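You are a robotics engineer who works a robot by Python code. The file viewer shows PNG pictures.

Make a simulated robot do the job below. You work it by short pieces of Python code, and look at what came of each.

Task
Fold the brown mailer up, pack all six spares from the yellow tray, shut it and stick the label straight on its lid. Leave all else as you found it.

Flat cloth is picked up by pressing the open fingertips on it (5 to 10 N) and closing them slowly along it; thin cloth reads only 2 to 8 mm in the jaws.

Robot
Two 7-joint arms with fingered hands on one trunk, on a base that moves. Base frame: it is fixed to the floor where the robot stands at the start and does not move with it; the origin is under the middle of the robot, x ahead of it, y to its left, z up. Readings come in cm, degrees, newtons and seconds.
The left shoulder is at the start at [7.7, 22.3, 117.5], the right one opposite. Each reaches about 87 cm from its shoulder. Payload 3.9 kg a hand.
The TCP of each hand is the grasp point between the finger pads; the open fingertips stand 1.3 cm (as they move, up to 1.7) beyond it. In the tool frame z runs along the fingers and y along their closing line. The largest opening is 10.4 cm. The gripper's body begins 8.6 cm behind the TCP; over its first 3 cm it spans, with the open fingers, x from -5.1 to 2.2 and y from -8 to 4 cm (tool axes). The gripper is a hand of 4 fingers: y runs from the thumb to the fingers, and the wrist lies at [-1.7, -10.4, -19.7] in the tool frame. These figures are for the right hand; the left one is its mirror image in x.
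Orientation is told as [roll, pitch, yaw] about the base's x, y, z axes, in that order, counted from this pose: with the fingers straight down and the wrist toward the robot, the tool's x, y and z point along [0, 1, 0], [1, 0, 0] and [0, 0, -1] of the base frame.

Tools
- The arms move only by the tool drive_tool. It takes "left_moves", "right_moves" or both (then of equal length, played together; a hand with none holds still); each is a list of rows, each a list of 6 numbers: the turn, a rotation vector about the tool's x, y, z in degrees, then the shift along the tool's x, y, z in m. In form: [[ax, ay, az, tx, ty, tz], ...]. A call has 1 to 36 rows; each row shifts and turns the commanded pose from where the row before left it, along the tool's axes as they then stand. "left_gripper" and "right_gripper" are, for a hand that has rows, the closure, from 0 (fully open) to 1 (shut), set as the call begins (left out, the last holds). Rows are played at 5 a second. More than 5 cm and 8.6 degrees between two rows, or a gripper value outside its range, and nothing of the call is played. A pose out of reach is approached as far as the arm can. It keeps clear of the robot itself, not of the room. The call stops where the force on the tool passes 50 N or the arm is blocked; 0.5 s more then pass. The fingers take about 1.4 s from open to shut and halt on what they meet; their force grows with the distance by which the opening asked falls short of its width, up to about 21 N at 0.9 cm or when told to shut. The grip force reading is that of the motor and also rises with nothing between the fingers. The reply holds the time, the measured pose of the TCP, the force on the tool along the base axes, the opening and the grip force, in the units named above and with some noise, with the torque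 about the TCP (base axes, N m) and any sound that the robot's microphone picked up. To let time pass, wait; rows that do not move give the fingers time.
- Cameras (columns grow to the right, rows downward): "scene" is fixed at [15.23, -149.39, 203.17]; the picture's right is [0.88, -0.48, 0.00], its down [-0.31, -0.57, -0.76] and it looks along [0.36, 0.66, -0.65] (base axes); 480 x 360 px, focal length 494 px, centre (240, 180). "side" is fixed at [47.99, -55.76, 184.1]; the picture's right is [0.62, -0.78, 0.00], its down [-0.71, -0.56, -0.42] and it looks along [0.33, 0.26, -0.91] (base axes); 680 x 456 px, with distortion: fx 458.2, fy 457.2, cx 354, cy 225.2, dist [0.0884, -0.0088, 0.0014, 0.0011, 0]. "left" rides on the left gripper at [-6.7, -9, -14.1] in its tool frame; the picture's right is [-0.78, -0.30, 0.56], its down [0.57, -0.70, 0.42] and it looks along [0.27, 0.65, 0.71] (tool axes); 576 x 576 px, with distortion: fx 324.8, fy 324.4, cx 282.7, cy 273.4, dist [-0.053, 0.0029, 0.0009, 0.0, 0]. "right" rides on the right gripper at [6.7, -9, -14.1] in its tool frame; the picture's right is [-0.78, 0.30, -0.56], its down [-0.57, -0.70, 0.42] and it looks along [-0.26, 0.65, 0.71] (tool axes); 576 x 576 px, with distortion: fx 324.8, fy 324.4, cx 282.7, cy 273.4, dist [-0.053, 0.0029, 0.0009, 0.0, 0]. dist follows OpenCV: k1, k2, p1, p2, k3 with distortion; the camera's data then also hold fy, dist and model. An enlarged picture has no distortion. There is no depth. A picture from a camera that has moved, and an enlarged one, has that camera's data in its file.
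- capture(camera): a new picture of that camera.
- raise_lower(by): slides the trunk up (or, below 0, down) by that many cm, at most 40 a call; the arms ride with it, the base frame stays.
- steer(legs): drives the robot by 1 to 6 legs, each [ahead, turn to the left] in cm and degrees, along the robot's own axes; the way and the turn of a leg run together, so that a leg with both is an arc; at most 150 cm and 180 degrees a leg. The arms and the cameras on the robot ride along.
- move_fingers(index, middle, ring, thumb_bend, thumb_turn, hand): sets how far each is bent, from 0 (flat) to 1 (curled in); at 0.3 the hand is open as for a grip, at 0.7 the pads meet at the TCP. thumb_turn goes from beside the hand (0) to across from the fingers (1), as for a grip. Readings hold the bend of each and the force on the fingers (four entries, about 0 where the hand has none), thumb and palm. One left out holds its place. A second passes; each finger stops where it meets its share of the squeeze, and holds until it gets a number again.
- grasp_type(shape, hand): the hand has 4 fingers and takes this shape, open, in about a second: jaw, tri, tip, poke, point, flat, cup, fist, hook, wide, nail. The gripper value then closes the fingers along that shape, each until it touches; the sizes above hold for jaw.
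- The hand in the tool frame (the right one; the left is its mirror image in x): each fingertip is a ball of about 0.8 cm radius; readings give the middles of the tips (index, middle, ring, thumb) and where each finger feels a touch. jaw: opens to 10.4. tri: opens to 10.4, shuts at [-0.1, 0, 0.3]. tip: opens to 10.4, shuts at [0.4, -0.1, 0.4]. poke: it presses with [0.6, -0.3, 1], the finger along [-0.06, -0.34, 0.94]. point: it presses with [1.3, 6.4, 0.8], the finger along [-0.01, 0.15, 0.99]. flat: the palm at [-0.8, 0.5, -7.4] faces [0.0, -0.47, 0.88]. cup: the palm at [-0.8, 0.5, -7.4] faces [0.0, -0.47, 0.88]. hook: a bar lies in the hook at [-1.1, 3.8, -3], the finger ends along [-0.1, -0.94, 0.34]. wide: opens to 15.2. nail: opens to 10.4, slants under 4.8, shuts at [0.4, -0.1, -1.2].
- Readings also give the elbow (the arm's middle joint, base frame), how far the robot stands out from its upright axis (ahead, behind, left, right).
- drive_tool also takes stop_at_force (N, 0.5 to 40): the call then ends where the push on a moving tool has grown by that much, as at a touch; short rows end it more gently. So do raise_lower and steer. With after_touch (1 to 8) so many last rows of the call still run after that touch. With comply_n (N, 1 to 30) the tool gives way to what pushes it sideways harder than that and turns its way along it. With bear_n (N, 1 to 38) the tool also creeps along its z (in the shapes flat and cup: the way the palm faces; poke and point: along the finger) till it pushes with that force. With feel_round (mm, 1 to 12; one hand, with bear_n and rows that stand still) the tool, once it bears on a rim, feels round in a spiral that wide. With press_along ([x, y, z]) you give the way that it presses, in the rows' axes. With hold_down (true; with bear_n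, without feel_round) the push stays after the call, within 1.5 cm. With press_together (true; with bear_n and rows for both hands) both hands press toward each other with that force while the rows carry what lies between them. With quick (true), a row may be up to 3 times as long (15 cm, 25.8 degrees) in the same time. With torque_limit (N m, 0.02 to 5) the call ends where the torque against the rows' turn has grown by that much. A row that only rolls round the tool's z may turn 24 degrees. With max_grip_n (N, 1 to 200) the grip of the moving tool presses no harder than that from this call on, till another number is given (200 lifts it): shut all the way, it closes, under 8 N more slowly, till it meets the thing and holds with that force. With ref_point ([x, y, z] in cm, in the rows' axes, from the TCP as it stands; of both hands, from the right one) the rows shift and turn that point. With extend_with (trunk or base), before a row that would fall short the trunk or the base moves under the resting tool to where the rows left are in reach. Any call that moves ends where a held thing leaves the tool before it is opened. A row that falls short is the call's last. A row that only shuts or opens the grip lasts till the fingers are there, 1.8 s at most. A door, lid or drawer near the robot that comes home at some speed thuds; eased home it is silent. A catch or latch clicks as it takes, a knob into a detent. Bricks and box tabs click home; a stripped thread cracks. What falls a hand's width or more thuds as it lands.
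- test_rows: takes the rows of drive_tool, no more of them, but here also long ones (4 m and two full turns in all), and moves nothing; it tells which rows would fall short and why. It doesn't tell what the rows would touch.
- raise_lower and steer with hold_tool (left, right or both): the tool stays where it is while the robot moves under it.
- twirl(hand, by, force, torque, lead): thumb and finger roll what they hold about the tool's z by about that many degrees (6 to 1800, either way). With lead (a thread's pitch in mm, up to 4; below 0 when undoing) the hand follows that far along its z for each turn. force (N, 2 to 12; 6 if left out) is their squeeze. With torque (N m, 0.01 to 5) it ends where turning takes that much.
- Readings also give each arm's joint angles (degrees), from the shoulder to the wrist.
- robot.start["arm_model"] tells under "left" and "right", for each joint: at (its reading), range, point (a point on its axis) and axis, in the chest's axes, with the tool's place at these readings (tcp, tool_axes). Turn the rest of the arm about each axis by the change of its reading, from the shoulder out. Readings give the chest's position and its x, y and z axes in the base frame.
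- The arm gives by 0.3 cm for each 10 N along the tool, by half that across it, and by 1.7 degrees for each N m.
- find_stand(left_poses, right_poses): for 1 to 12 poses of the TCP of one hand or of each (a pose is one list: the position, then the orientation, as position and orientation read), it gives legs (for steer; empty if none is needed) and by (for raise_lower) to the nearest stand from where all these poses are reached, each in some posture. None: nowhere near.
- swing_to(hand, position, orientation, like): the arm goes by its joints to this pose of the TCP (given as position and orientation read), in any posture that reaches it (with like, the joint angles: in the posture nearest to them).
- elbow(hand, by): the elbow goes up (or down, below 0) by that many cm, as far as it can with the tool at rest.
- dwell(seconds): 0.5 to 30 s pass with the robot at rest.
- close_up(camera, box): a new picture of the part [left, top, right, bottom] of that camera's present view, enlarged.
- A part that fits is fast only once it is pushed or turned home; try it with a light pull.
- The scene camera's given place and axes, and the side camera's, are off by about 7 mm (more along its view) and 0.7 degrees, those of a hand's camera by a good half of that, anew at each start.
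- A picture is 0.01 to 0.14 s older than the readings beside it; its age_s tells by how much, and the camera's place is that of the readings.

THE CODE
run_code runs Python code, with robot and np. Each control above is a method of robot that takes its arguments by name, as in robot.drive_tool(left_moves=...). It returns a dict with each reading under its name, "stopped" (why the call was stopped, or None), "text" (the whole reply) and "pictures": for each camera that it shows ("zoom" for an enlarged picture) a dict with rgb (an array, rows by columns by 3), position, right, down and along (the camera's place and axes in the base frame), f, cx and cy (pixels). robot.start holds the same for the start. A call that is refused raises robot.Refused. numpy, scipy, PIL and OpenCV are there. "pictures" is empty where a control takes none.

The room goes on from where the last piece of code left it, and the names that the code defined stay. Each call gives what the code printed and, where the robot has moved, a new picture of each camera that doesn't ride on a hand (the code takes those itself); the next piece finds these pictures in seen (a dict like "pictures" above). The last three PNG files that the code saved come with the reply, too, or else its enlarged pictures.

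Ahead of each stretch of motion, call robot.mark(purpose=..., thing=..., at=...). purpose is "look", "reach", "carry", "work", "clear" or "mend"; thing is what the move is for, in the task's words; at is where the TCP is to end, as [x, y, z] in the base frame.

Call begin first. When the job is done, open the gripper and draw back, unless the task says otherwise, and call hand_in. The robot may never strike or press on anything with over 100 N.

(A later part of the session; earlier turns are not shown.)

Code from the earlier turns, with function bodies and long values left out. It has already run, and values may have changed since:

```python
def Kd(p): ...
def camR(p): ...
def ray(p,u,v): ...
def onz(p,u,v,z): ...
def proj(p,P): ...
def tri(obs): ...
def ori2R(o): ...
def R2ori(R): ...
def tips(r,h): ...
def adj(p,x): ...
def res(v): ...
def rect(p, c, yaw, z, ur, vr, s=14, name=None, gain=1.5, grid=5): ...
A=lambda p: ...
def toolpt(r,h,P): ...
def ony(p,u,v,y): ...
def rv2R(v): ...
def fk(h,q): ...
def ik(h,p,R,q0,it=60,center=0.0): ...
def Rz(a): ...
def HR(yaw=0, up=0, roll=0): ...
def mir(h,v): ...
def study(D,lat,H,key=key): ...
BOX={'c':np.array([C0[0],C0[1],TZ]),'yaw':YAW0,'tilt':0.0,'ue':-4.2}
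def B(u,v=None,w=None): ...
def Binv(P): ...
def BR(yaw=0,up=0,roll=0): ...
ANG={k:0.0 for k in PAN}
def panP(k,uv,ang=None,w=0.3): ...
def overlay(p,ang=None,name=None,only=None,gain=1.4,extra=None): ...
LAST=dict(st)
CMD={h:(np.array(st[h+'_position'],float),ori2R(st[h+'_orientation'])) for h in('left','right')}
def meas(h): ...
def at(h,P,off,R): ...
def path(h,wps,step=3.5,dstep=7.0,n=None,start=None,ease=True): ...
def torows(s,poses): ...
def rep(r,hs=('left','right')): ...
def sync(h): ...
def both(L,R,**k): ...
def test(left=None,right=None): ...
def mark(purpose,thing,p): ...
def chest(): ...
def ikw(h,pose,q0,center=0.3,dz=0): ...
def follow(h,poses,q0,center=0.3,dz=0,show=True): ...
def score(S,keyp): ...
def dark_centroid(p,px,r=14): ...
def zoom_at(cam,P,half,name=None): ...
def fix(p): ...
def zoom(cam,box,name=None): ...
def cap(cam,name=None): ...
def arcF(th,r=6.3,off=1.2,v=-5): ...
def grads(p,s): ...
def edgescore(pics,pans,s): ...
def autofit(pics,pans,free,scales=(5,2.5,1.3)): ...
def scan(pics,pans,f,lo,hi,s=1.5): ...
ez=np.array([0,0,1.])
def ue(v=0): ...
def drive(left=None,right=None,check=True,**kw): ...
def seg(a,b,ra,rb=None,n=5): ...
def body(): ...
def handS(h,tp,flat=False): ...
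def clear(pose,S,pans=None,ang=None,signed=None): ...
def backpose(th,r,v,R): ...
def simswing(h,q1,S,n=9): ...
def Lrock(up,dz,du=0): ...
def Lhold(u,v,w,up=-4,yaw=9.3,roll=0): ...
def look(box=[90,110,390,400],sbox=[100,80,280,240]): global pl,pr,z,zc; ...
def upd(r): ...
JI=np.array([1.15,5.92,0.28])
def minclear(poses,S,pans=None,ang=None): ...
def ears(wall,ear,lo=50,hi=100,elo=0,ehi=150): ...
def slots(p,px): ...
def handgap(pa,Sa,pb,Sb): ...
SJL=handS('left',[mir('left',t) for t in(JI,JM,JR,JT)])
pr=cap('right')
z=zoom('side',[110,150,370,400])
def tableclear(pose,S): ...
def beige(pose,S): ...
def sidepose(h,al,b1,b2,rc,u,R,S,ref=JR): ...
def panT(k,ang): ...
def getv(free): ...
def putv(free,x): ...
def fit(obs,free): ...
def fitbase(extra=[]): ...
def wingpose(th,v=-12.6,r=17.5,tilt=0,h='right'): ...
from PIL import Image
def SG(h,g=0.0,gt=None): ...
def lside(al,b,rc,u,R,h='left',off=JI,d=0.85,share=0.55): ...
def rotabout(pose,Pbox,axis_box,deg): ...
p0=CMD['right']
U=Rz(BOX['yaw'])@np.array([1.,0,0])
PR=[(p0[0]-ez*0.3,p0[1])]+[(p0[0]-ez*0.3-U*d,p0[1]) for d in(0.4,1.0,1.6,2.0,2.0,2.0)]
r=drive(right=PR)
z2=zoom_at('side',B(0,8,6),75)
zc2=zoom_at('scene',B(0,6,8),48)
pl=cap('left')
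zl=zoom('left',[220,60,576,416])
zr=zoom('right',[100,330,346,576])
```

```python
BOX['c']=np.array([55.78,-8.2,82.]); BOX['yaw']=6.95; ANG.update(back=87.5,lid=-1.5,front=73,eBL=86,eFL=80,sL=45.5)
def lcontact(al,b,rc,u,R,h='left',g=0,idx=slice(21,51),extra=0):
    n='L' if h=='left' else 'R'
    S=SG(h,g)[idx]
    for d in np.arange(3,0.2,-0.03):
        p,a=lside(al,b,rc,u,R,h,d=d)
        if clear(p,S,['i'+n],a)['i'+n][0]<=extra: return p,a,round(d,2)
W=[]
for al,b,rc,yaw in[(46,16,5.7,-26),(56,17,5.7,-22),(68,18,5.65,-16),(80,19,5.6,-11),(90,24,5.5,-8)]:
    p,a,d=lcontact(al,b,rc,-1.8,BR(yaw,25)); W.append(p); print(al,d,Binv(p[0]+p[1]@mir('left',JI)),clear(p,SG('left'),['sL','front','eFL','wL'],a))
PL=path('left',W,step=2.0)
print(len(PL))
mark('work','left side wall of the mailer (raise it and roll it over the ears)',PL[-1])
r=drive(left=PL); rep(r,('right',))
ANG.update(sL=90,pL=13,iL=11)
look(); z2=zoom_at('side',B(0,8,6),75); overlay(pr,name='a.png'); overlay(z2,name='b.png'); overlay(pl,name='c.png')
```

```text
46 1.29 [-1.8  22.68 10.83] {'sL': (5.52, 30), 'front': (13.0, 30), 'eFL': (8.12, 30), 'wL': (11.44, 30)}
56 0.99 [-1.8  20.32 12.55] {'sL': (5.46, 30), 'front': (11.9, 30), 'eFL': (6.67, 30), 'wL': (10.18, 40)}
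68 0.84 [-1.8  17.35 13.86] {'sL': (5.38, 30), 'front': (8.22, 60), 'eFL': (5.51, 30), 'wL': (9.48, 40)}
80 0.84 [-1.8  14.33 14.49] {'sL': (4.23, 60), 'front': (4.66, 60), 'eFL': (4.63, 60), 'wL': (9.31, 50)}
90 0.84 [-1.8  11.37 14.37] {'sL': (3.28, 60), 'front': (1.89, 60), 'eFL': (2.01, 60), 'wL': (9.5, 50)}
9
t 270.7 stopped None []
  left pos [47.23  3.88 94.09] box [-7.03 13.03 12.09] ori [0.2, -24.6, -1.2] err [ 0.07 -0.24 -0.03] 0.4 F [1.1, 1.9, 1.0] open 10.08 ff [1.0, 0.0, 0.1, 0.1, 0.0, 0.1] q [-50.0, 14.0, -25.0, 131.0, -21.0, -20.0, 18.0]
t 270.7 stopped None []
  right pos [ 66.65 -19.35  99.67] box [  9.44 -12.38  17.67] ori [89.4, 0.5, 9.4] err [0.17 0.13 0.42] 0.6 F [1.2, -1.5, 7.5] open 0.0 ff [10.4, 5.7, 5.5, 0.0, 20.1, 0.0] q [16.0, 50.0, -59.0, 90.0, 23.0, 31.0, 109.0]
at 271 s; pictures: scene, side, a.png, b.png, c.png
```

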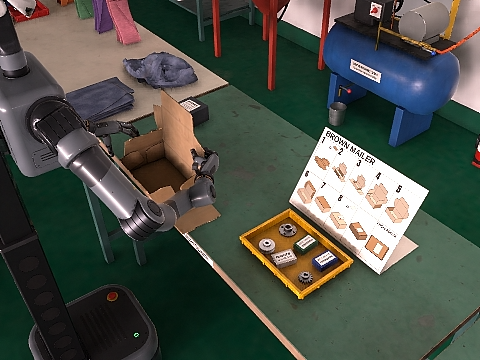

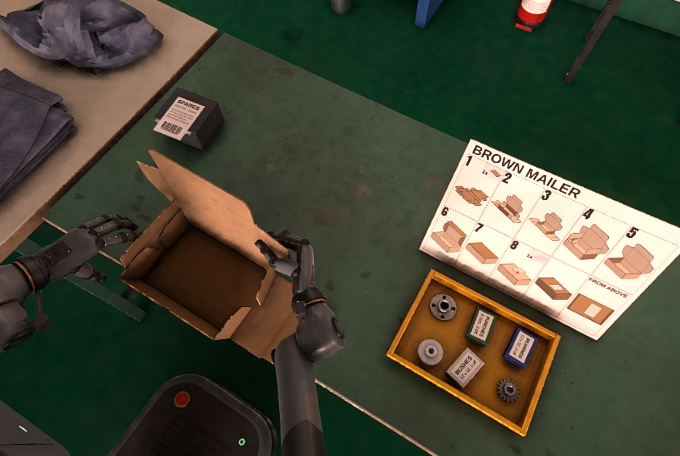

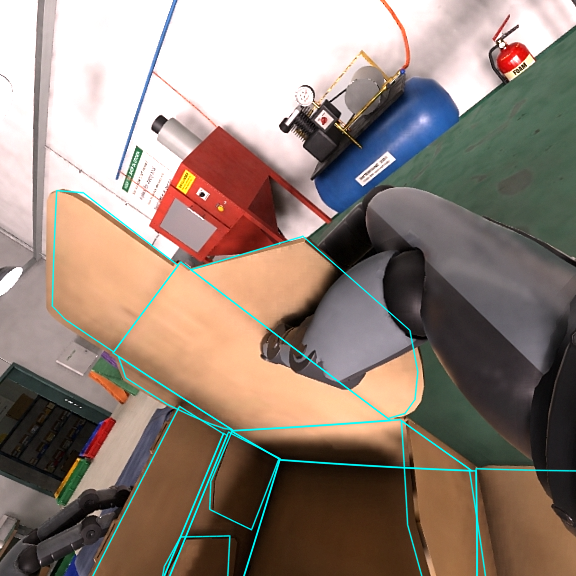

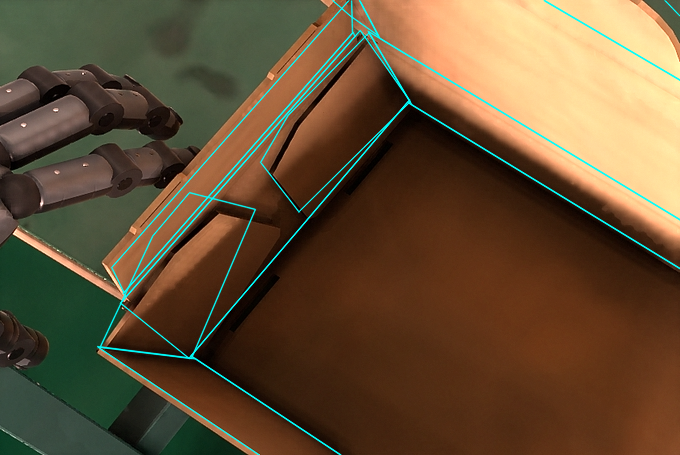

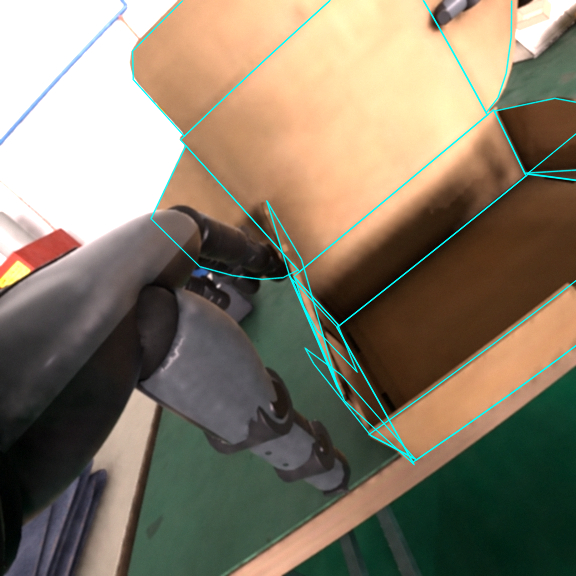

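```python
zl=zoom('left',[210,180,510,480]); zr=zoom('right',[100,330,346,576])
Image.fromarray(np.clip(zl['rgb']*1.2,0,255).astype(np.uint8)).save('a.png'); overlay(zl,name='b.png',gain=1.2,only=['sL','pL','iL','front','base']); Image.fromarray(np.clip(zr['rgb']*1.8,0,255).astype(np.uint8)).save('c.png')
W=[lside(90,b,rc,-1.8,BR(yaw,25))[0] for b,rc,yaw in[(40,5.3,-8),(62,5.1,-8),(80,5.0,-8),(92,5.0,-10),(92,5.0,-35),(92,5.0,-60),(92,5.0,-88)]]
follow('left',W,np.array(LAST['left_joint angles'])); test(left=path('left',W)); print([beige(p,SJL) for p in W],[handgap(p,SJL,CMD['right'],SG('right',1))[0] for p in W])
```

```text
[-48.  19. -27. 127. -37. -18.  39.] err 0.0 margin 17
[-46.  20. -29. 122. -49. -17.  52.] err 0.0 margin 20
[-44.  19. -29. 119. -57. -16.  60.] err 0.0 margin 22
[-43.  22. -29. 116. -59. -14.  64.] err 0.0 margin 23
[-29.  50. -31. 114. -39.   1.  63.] err 0.0 margin 30
[-10.  64. -40. 102. -34.  25.  64.] err 0.0 margin 42
[ 15.  61. -54.  82. -39.  55.  63.] err 0.0 margin 60
every row is in reach
left fingertips at the last pose, as now bent (base frame): [[53.0, -0.9, 91.1], [55.4, -1.2, 91.4], [57.7, -0.7, 91.7], [52.5, 9.6, 86.6]]
[31.4, 31.9, 31.7, 30.8, 24.0, 19.4, 18.4] [23.0, 21.8, 21.5, 21.5, 21.5, 21.5, 19.9]
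at 271 s; pictures: scene, side, a.png, b.png, c.png
```

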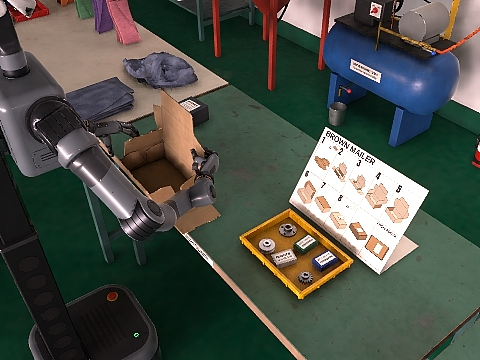

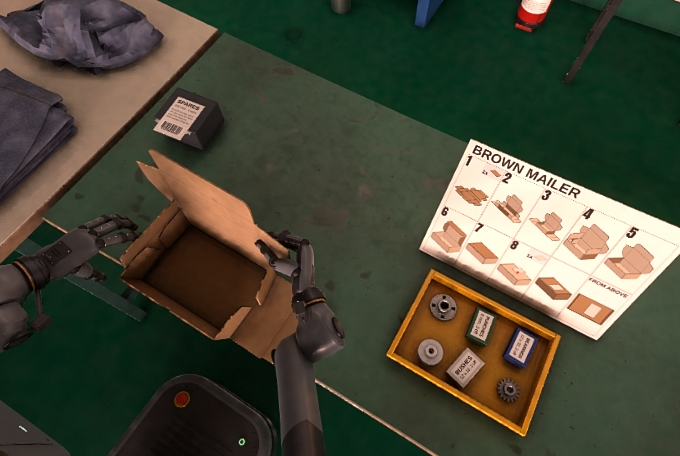

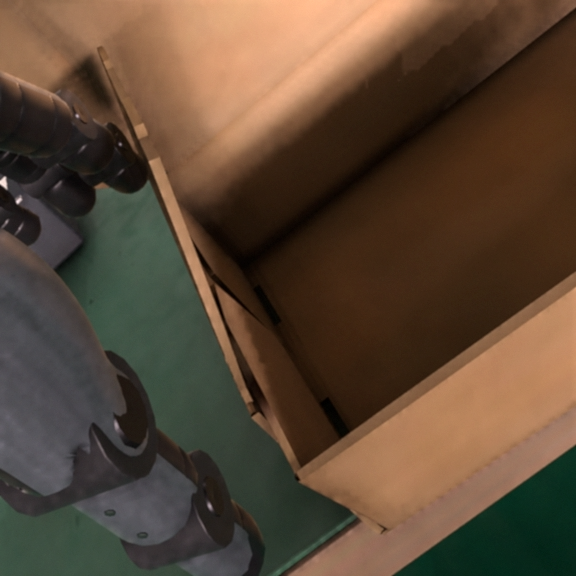

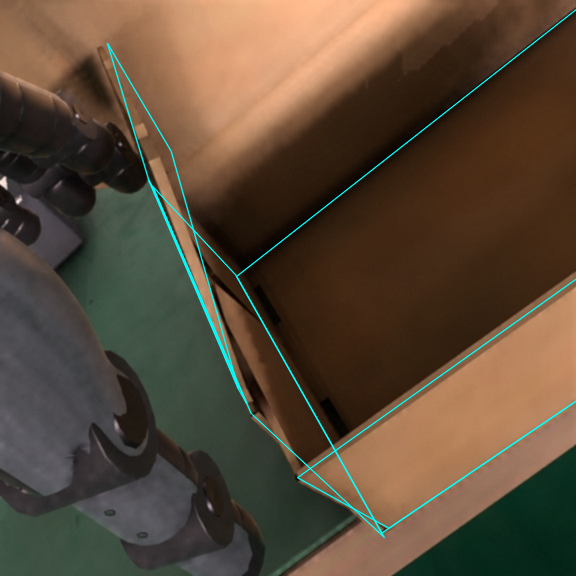

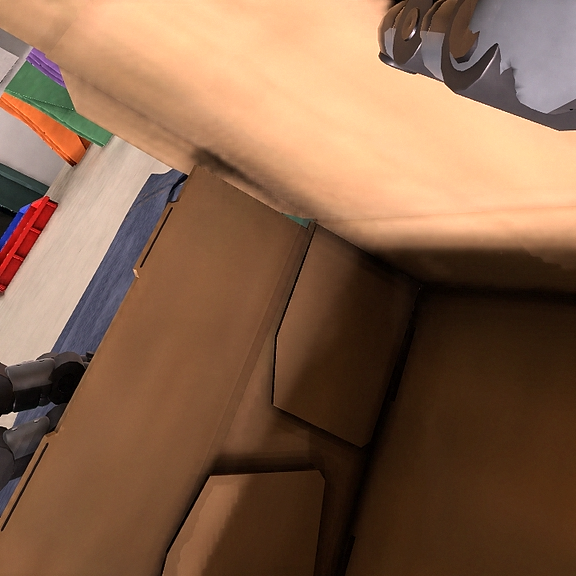

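```python
W=[lside(90,b,rc,-1.8,BR(yaw,25))[0] for b,rc,yaw in[(35,5.45,-7),(50,5.3,-5.5),(66,5.1,-4)]]
PL=path('left',W,step=1.0); print(len(PL),[c[:2] for c in minclear(PL,SJL[51:],['front','eFL','sL'])])
r=drive(left=PL); rep(r,('right',)); print(r['left_fingertips'],Binv(tips(r,'left')))
ANG.update(sL=90,pL=36,iL=28)
z2=zoom_at('side',B(0,8,6),75); zl=zoom('left',[180,160,540,520]); zr=zoom('right',[100,330,346,576])
overlay(z2,name='a.png',only=['sL','pL','iL','front','base']); overlay(zl,name='b.png',gain=1.2,only=['sL','pL','iL','front','base']); Image.fromarray(np.clip(zr['rgb']*1.8,0,255).astype(np.uint8)).save('c.png')
```

```text
6 [('front', 1.57), ('front', 1.14), ('front', 0.92), ('front', 0.79), ('front', 0.83), ('front', 0.92)]
t 272.3 stopped None []
  left pos [47.33  0.38 91.71] box [-7.35  9.54  9.71] ori [0.4, -24.8, 3.1] err [-0.14 -0.16  0.05] 0.5 F [-1.4, 1.6, 2.6] open 10.09 ff [3.4, 0.0, 0.1, 0.1, 0.0, 0.0] q [-53.0, -0.0, -29.0, 123.0, -35.0, -15.0, 20.0]
t 272.3 stopped None []
  right pos [ 66.62 -19.35  99.67] box [  9.41 -12.38  17.67] ori [89.4, 0.4, 9.4] err [0.14 0.13 0.42] 0.7 F [1.7, 0.3, 7.6] open 0.0 ff [10.6, 5.8, 5.5, 0.1, 20.1, 0.0] q [16.0, 50.0, -59.0, 90.0, 23.0, 31.0, 109.0]
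[[-1.16, 4.87, 0.54], [1.16, 5.93, 0.39], [3.61, 6.03, -0.06], [0.01, -6.11, 0.12]] [[ -2.79   8.07  11.26]
 [ -1.74  10.33  11.85]
 [ -1.68  12.78  12.32]
 [-12.83   9.92   7.04]]
at 272 s; pictures: scene, side, a.png, b.png, c.png
```

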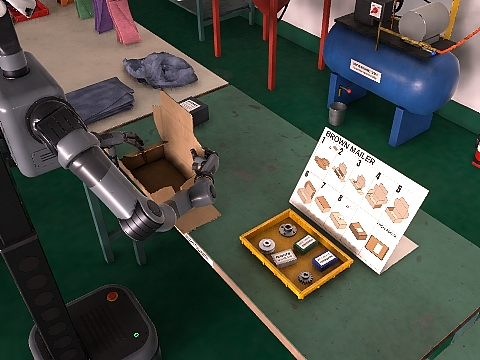

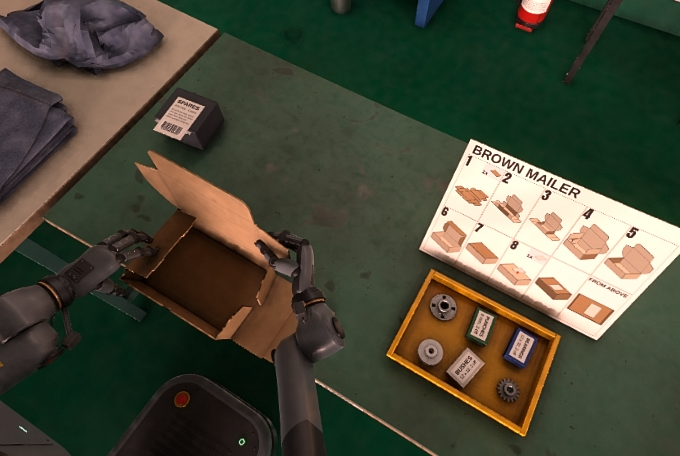

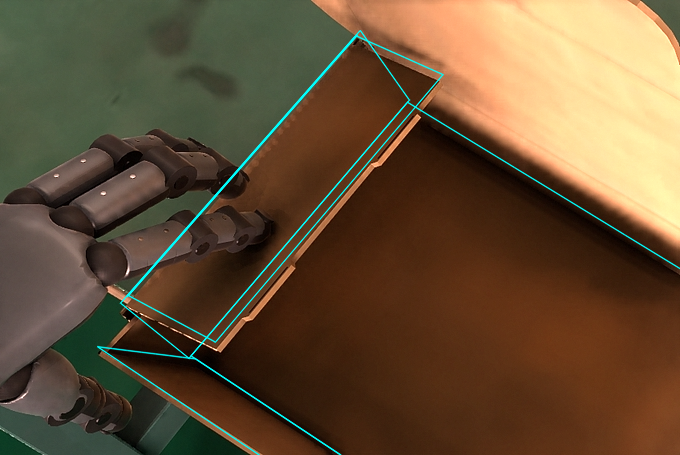

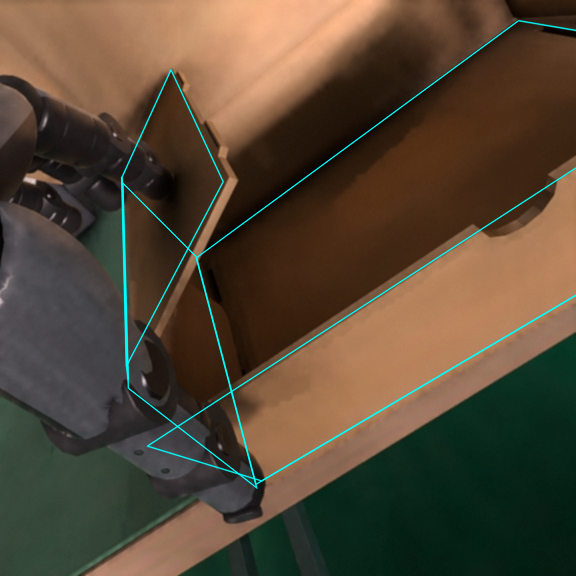

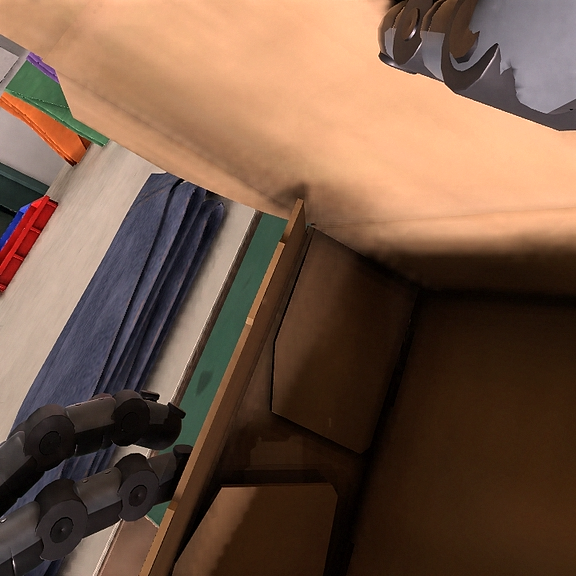

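```python
W=[lside(90,b,rc,-1.6,BR(yaw,up))[0] for b,rc,yaw,up in[(77,5.05,-5,26),(88,5.0,-6,27)]]
PL=path('left',W,step=0.7); print(len(PL),[c[:2] for c in minclear(PL,SJL[51:],['front','eFL','sL'])])
r=drive(left=PL); rep(r,('right',)); print(r['left_fingertips'],Binv(tips(r,'left')))
ANG.update(sL=90,pL=48,iL=42)
z2=zoom_at('side',B(0,8,6),75); zl=zoom('left',[180,160,540,520]); zr=zoom('right',[100,330,346,576])
overlay(z2,name='a.png',only=['sL','pL','iL','front','base']); overlay(zl,name='b.png',gain=1.2,only=['sL','pL','iL','front','base']); Image.fromarray(np.clip(zr['rgb']*1.8,0,255).astype(np.uint8)).save('c.png')
```

```text
5 [('front', 0.8), ('front', 0.74), ('front', 0.69), ('front', 0.76), ('front', 0.76)]
t 273.6 stopped None []
  left pos [47.73 -0.21 89.84] box [-7.02  8.91  7.84] ori [0.0, -27.6, 1.0] err [-0.16 -0.12  0.26] 0.6 F [-3.4, 2.4, 6.0] open 10.1 ff [6.6, 0.0, 0.0, 0.1, 0.0, 0.0] q [-52.0, -1.0, -27.0, 118.0, -34.0, -8.0, 20.0]
t 273.6 stopped None []
  right pos [ 66.47 -19.38  99.72] box [  9.26 -12.39  17.72] ori [89.4, 0.4, 9.4] err [-0.01  0.1   0.47] 0.7 F [1.3, -1.2, 6.6] open 0.0 ff [10.7, 5.8, 5.7, 0.0, 20.2, 0.1] q [16.0, 50.0, -59.0, 90.0, 23.0, 31.0, 109.0]
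[[-1.05, 5.09, 0.56], [1.16, 5.93, 0.39], [3.61, 6.03, -0.06], [0.01, -6.11, 0.12]] [[ -2.39   7.37   9.7 ]
 [ -1.5    9.5   10.24]
 [ -1.36  11.94  10.69]
 [-12.35   9.47   4.9 ]]
at 274 s; pictures: scene, side, a.png, b.png, c.png
```

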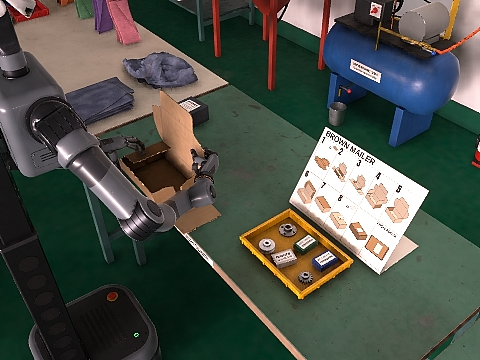

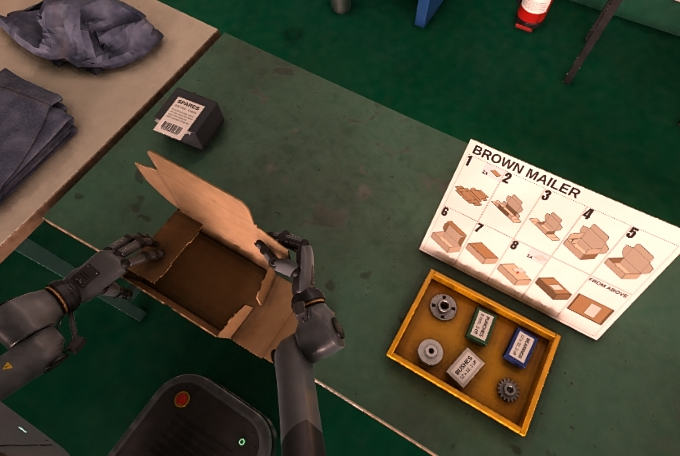

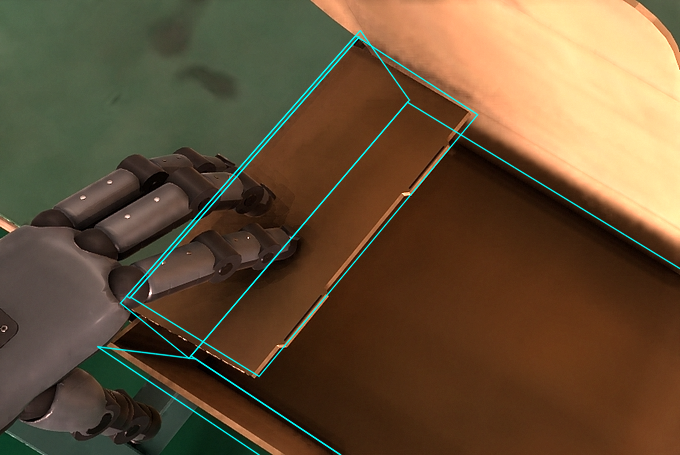

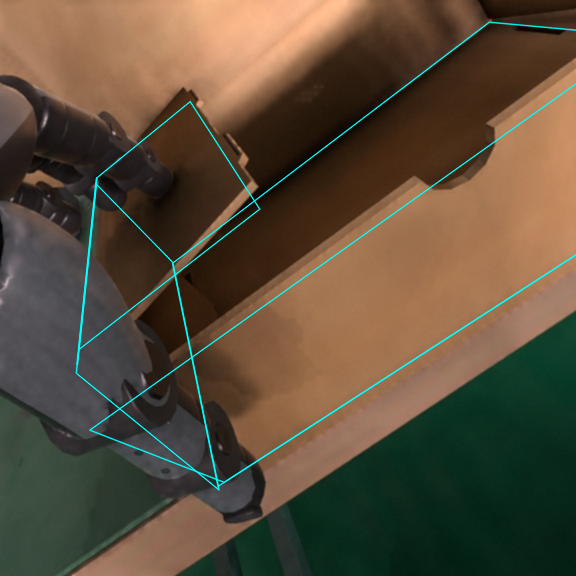

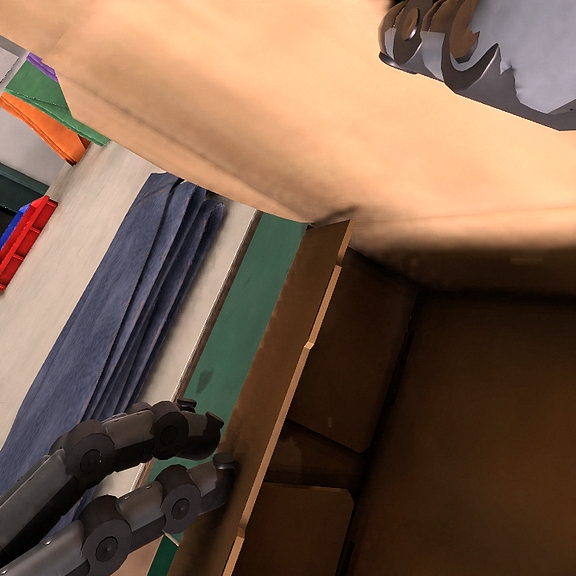

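```python
mark('work','front wall of the mailer (thumb pushes it upright)',CMD['left'])
r=upd(robot.move_fingers(thumb_bend=0.55,hand='left')); rep(r); print(r['left_bend'],r['left_fingertips'],Binv(tips(r,'left')))
ANG.update(sL=90,pL=46,iL=40,front=89)
z2=zoom_at('side',B(0,8,6),75); zl=zoom('left',[180,160,540,520]); zr=zoom('right',[100,330,346,576])
overlay(z2,name='a.png',only=['sL','pL','iL','front','base']); overlay(zl,name='b.png',gain=1.2,only=['sL','pL','iL','front','base']); Image.fromarray(np.clip(zr['rgb']*1.8,0,255).astype(np.uint8)).save('c.png')
```

```text
t 274.9 stopped None []
  left pos [47.59 -0.26 89.44] box [-7.17  8.87  7.44] ori [0.1, -26.8, 0.8] err [-0.3  -0.17 -0.14] 0.2 F [-1.6, 0.7, 0.4] open 5.47 ff [2.2, 0.0, 0.0, 0.0, 3.4, 0.0] q [-52.0, -1.0, -27.0, 118.0, -34.0, -8.0, 20.0]
  right pos [ 66.5  -19.41  99.71] box [  9.28 -12.42  17.71] ori [89.4, 0.5, 9.4] err [0.02 0.07 0.46] 0.6 F [1.6, -1.1, 6.8] open 0.0 ff [10.8, 5.7, 5.1, 0.0, 20.4, 0.1] q [16.0, 50.0, -59.0, 90.0, 23.0, 31.0, 109.0]
[0.38, 0.3, 0.3, 0.55, 0.98] [[-1.12, 4.68, 0.54], [1.16, 5.93, 0.39], [3.61, 6.03, -0.06], [-0.49, -2.22, 0.14]] [[-2.89  7.29  9.07]
 [-1.61  9.44  9.77]
 [-1.46 11.89 10.22]
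 [-9.13  8.59  6.31]]
at 275 s; pictures: scene, side, a.png, b.png, c.png
```

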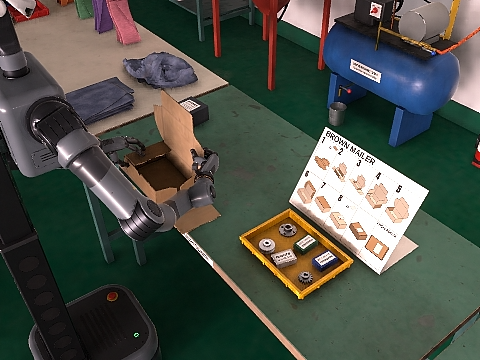

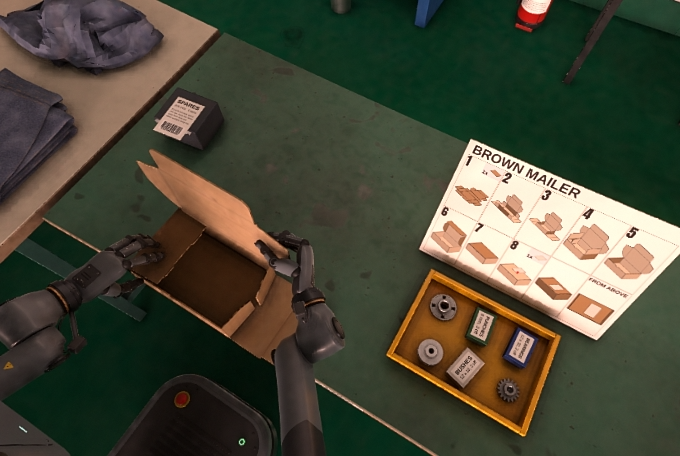

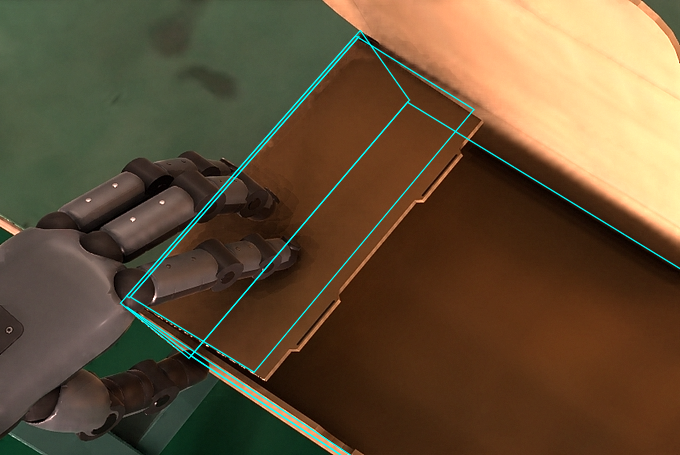

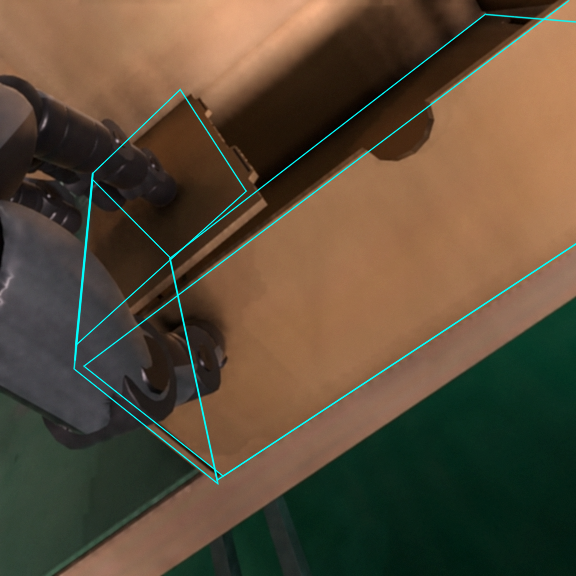

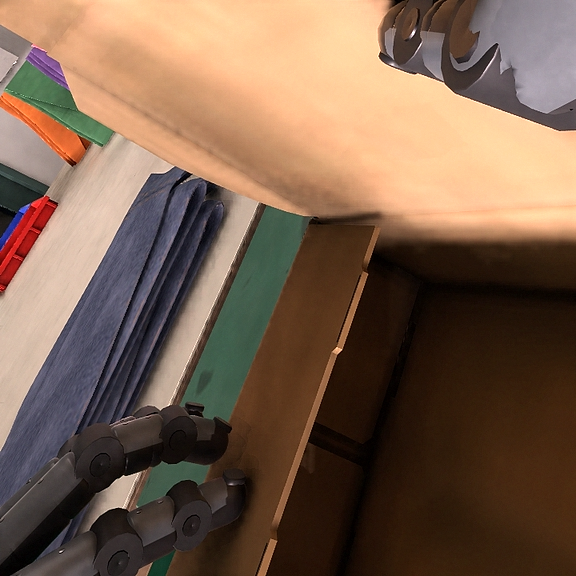

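```python
autofit([z2,zl],['base','front','iL'],['x','y','yaw','front','iL'],scales=(6,3,1.6))
overlay(z2,name='a.png',only=['sL','pL','iL','front','base'])
PIV=np.array([1.15,5.3,0.4])
print('pivot now',Binv(meas('left')[0]+meas('left')[1]@mir('left',PIV)))
W=[];A_=[]
for b,yaw,up in[(98,-8,27),(99,-25,26),(101,-45,25),(108,-68,23),(118,-89,21)]:
    p,a=lside(90,b,5.0,-2.3,BR(yaw,up),off=PIV,share=0.52); W.append(p)
    S=SG('left'); print(b,yaw,Binv(p[0]),Binv(p[0]+p[1]@mir('left',PIV)),clear(p,S[31:51],['iL','pL'],a),clear(p,S[51:],['front','sL','eFL'],a),tableclear(p,S))
PL=path('left',W,step=2,dstep=7.5); print(len(PL)); test(left=PL)
```

```text
{'x': 55.82, 'y': -8.6, 'yaw': 7.55, 'front': 91.03, 'iL': 45.91} 144.9
pivot now [-2.32  7.63  9.47]
98 -8 [-7.    8.94  7.07] [-2.3   7.12  9.12] {'iL': (-0.01, 19), 'pL': (0.16, 19)} {'front': (2.84, 9), 'sL': (3.92, 9), 'eFL': (3.89, 9)} (5.9, 60)
99 -25 [-6.29 10.24  7.06] [-2.3   7.11  9.03] {'iL': (-0.01, 19), 'pL': (0.46, 19)} {'front': (1.74, 9), 'sL': (1.68, 9), 'eFL': (1.86, 9)} (5.1, 60)
101 -45 [-5.   11.43  6.96] [-2.3   7.1   8.84] {'iL': (0.04, 19), 'pL': (1.33, 19)} {'front': (1.89, 9), 'sL': (1.43, 9), 'eFL': (1.76, 9)} (3.8, 60)
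108 -68 [-3.12 12.19  6.48] [-2.3   7.09  8.18] {'iL': (0.16, 19), 'pL': (2.45, 17)} {'front': (4.55, 3), 'sL': (3.4, 3), 'eFL': (3.14, 9)} (3.2, 60)
118 -89 [-1.24 12.33  5.73] [-2.3   7.22  7.26] {'iL': (0.5, 9), 'pL': (3.26, 13)} {'front': (7.41, 2), 'sL': (3.86, 3), 'eFL': (3.08, 9)} (2.6, 60)
13
every row is in reach
left fingertips at the last pose, as now bent (base frame): [[52.5, -1.4, 88.7], [54.8, -2.2, 89.3], [57.2, -1.7, 89.7], [52.1, 5.3, 86.7]]
at 275 s; pictures: scene, side, a.png
```

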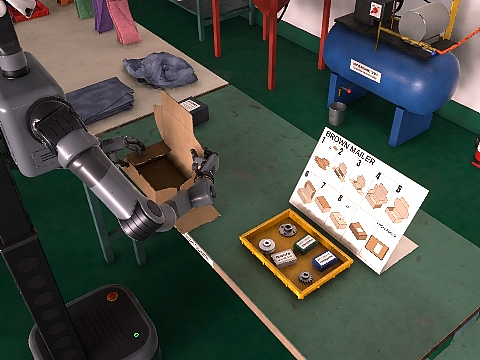

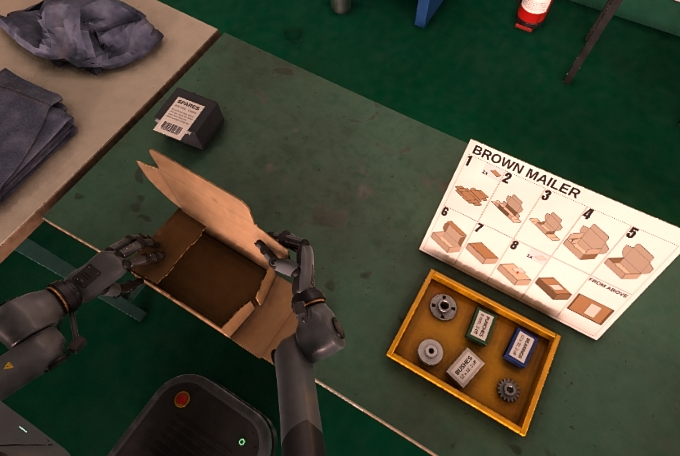

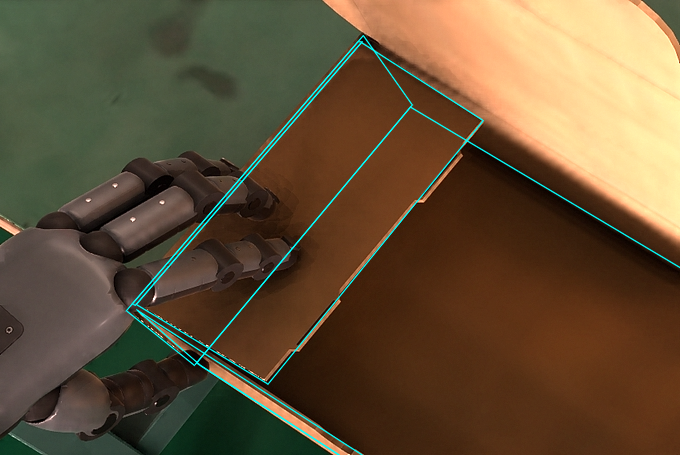

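```python
BOX['c']=np.array([55.8,-8.4,82.]); BOX['yaw']=7.2
W=[lside(90,b,5.0,-2.3,BR(yaw,up),off=PIV,share=0.52)[0] for b,yaw,up in[(99,-9,27),(100,-25,26),(102,-45,25),(109,-68,23),(119,-89,21)]]
PL=path('left',W[:1],n=2); PL+=path('left',W[1:],step=2,dstep=7.5,start=W[0])
mark('work','left inner wall of the mailer (roll it down inside)',PL[-1])
r=drive(left=PL,lg=0.0); rep(r,('right',)); print(r['left_fingertips'],Binv(tips(r,'left')))
ANG.update(sL=90,pL=62,iL=57,front=87)
z2=zoom_at('side',B(0,8,6),75); pl=cap('left'); zr=zoom('right',[100,330,346,576])
overlay(z2,name='a.png',only=['sL','pL','iL','front','base']); overlay(pl,name='b.png',gain=1.2,only=['sL','pL','iL','front','base']); Image.fromarray(np.clip(zr['rgb']*1.8,0,255).astype(np.uint8)).save('c.png')
```

```text
t 278.2 stopped None []
  left pos [52.82  3.52 87.54] box [-1.46 12.2   5.54] ori [-0.1, -20.7, -82.0] err [-0.2  -0.18 -0.1 ] 0.4 F [0.6, 0.0, 1.2] open 9.72 ff [0.2, 1.1, 0.0, 0.1, 0.0, 0.0] q [35.0, 68.0, -86.0, 87.0, -17.0, 43.0, 50.0]
t 278.2 stopped None []
  right pos [ 66.57 -19.33  99.82] box [  9.32 -12.19  17.82] ori [89.5, 0.7, 9.3] err [0.09 0.15 0.57] 0.5 F [1.4, -0.9, 6.6] open 0.0 ff [11.0, 5.9, 3.9, 0.1, 19.8, 0.1] q [16.0, 50.0, -59.0, 90.0, 23.0, 31.0, 109.0]
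[[-1.23, 5.79, 0.32], [1.16, 5.93, 0.39], [3.61, 6.03, -0.06], [-0.02, -5.98, 0.18]] [[-2.62  6.65  7.29]
 [-0.22  6.53  7.27]
 [ 2.23  6.63  7.72]
 [-1.56 17.73  3.26]]
at 279 s; pictures: scene, side, a.png, b.png, c.png
```

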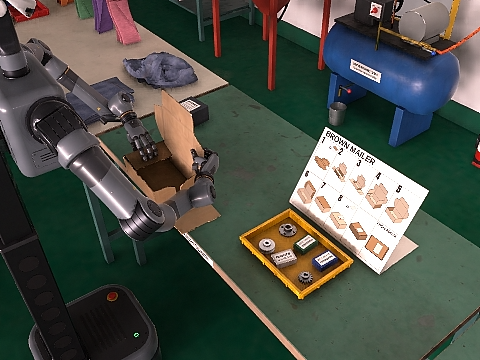

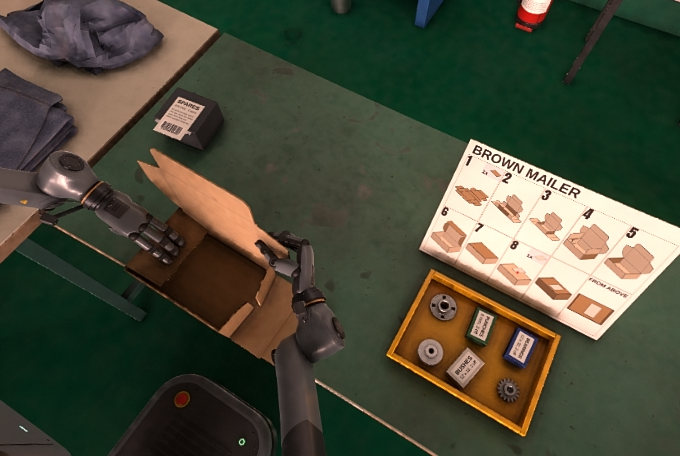

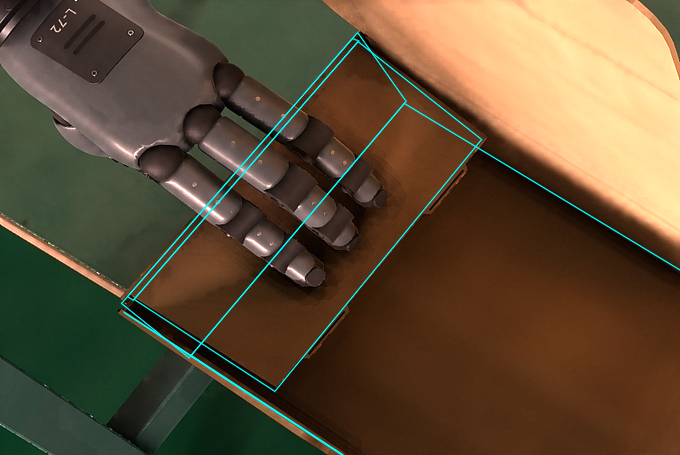

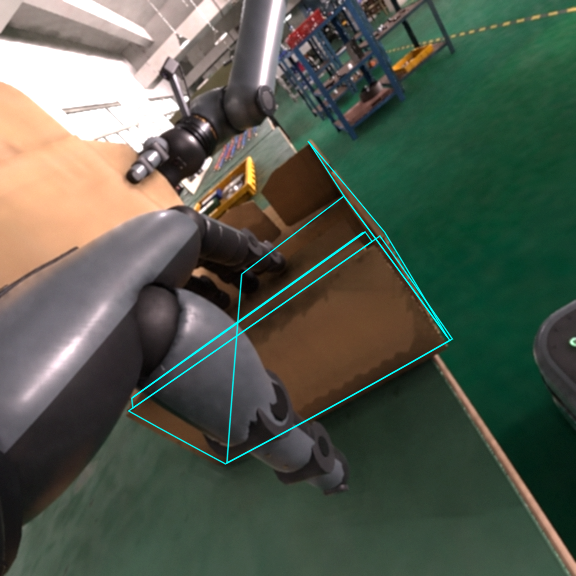

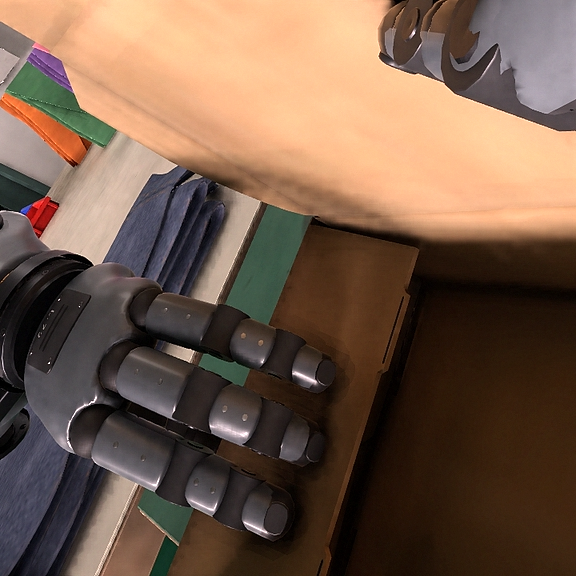

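```python
r=upd(robot.move_fingers(thumb_bend=0.6,hand='left')); rep(r,('left',)); print(r['left_bend'],r['left_fingertips'],Binv(tips(r,'left')))
pl=cap('left'); overlay(pl,name='b.png',gain=1.2,only=['sL','pL','iL','front','base'])
```

```text
t 281.6 stopped None []
  left pos [52.81  3.5  87.56] box [-1.47 12.18  5.56] ori [-0.1, -20.7, -81.9] err [-0.21 -0.2  -0.08] 0.3 F [0.0, 0.1, 1.8] open 6.82 ff [0.2, 1.4, 0.0, 0.1, 0.0, 0.0] q [35.0, 68.0, -86.0, 87.0, -17.0, 43.0, 50.0]
[0.3, 0.3, 0.3, 0.6, 0.98] [[-1.23, 5.79, 0.32], [1.16, 5.93, 0.39], [3.61, 6.03, -0.06], [-0.52, -2.38, 0.3]] [[-2.62  6.63  7.31]
 [-0.23  6.51  7.29]
 [ 2.22  6.62  7.74]
 [-2.03 14.29  4.44]]
at 282 s; pictures: scene, side, b.png
```

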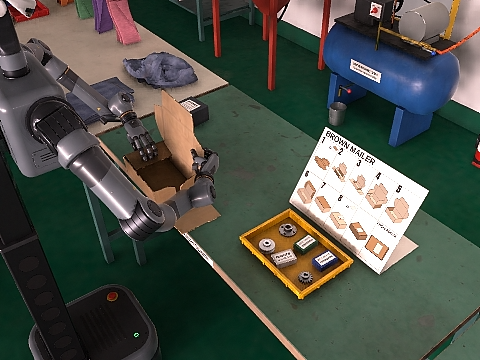

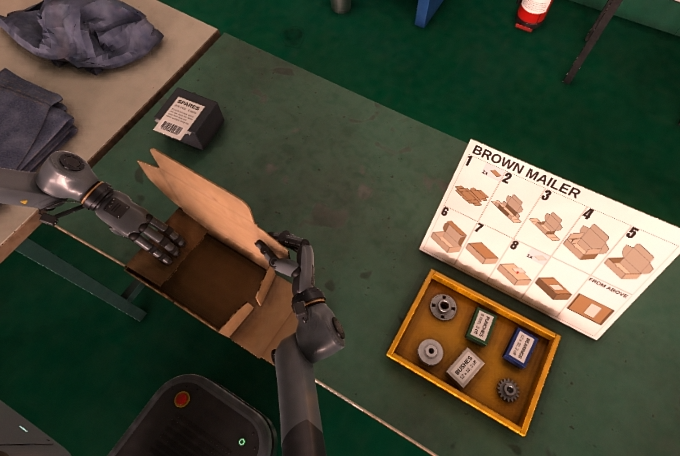

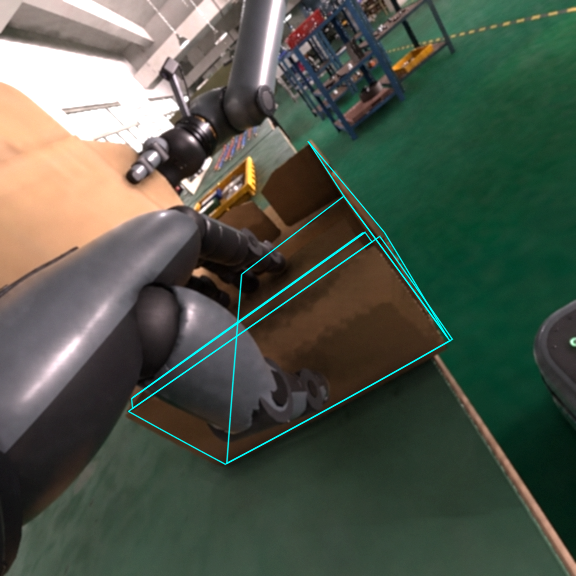

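```python
PL=path('left',[(B(-1.2,12.35,4.1),BR(-90,18))],step=0.7)
print(len(PL),minclear(PL[-1:],SG('left',0,0.72)[:21],['sL','pL','iL']))
r=drive(left=PL); print(Binv(tips(r,'left')))
r=upd(robot.move_fingers(index=0.76,middle=0.76,ring=0.76,thumb_bend=0.7,hand='left')); rep(r); print(r['left_bend'],r['left_fingertips'],Binv(tips(r,'left')))
ANG.update(sL=90,pL=90,iL=90,front=88)
z2=zoom_at('side',B(0,8,6),75); pl=cap('left'); zr=zoom('right',[100,330,346,576])
overlay(z2,name='a.png',only=['sL','pL','iL','front','base']); overlay(pl,name='b.png',gain=1.2,only=['sL','pL','iL','front','base']); Image.fromarray(np.clip(zr['rgb']*2.5,0,255).astype(np.uint8)).save('c.png')
print([l for l in r['text'].split('\n')][:12])
```

```text
4 [('pL', 2.45, 0, 11.1)]
t 282.6 stopped None []
  left pos [52.92  3.47 86.04] box [-1.37 12.14  4.04] ori [-0.1, -18.1, -82.9] err [-0.14 -0.23 -0.06] 0.2 F [0.8, 0.2, 2.4] open 6.76 ff [0.7, 1.8, 0.0, 0.1, 0.0, 0.0] q [37.0, 66.0, -88.0, 85.0, -19.0, 42.0, 52.0]
[[-2.61  6.54  5.54]
 [-0.19  6.32  5.63]
 [ 2.23  6.42  5.96]
 [-1.81 14.26  3.09]]
t 283.8 stopped None []
  left pos [52.82  3.77 85.8 ] box [-1.43 12.45  3.8 ] ori [-0.2, -17.4, -83.2] err [-0.24  0.07 -0.3 ] 0.8 F [-2.2, 3.1, -0.6] open 5.38 ff [0.0, 0.1, 3.2, 0.1, 7.8, 0.1] q [37.0, 66.0, -88.0, 84.0, -20.0, 42.0, 52.0]
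  right pos [ 66.56 -19.35  99.82] box [  9.3  -12.21  17.82] ori [89.4, 0.7, 9.3] err [0.08 0.13 0.57] 0.4 F [1.3, -1.7, 7.9] open 0.0 ff [10.6, 6.5, 3.5, 0.1, 20.0, 0.0] q [16.0, 50.0, -59.0, 90.0, 23.0, 31.0, 109.0]
[0.3, 0.44, 0.45, 0.74, 0.97] [[-1.23, 5.79, 0.32], [1.12, 4.06, 0.36], [3.26, 3.88, 0.29], [-0.79, -1.05, 0.41]] [[-2.7   6.84  5.23]
 [-0.34  8.46  4.67]
 [ 1.8   8.63  4.67]
 [-2.22 13.33  3.1 ]]
['t: 283.8', 'left_position: [52.82, 3.77, 85.8]', 'left_orientation: [-0.2, -17.4, -83.2]', 'left_ft_force: [-2.2, 3.1, -0.6]', 'left_mean force: [-0.89, 2.17, 1.53]', 'left_torque: [0.11, 0.01, -0.15]', 'left_opening: 5.38', 'left_gripper_force: 5.1', 'left_shape: fingers', 'left_bend: [0.3, 0.44, 0.45, 0.74, 0.97]', 'left_finger forces: [0.0, 0.1, 3.2, 0.1, 7.8, 0.1]', 'left_fingertips: [[-1.23, 5.79, 0.32], [1.12, 4.06, 0.36], [3.26, 3.88, 0.29], [-0.79, -1.05, 0.41]]']
at 284 s; pictures: scene, side, a.png, b.png, c.png
```

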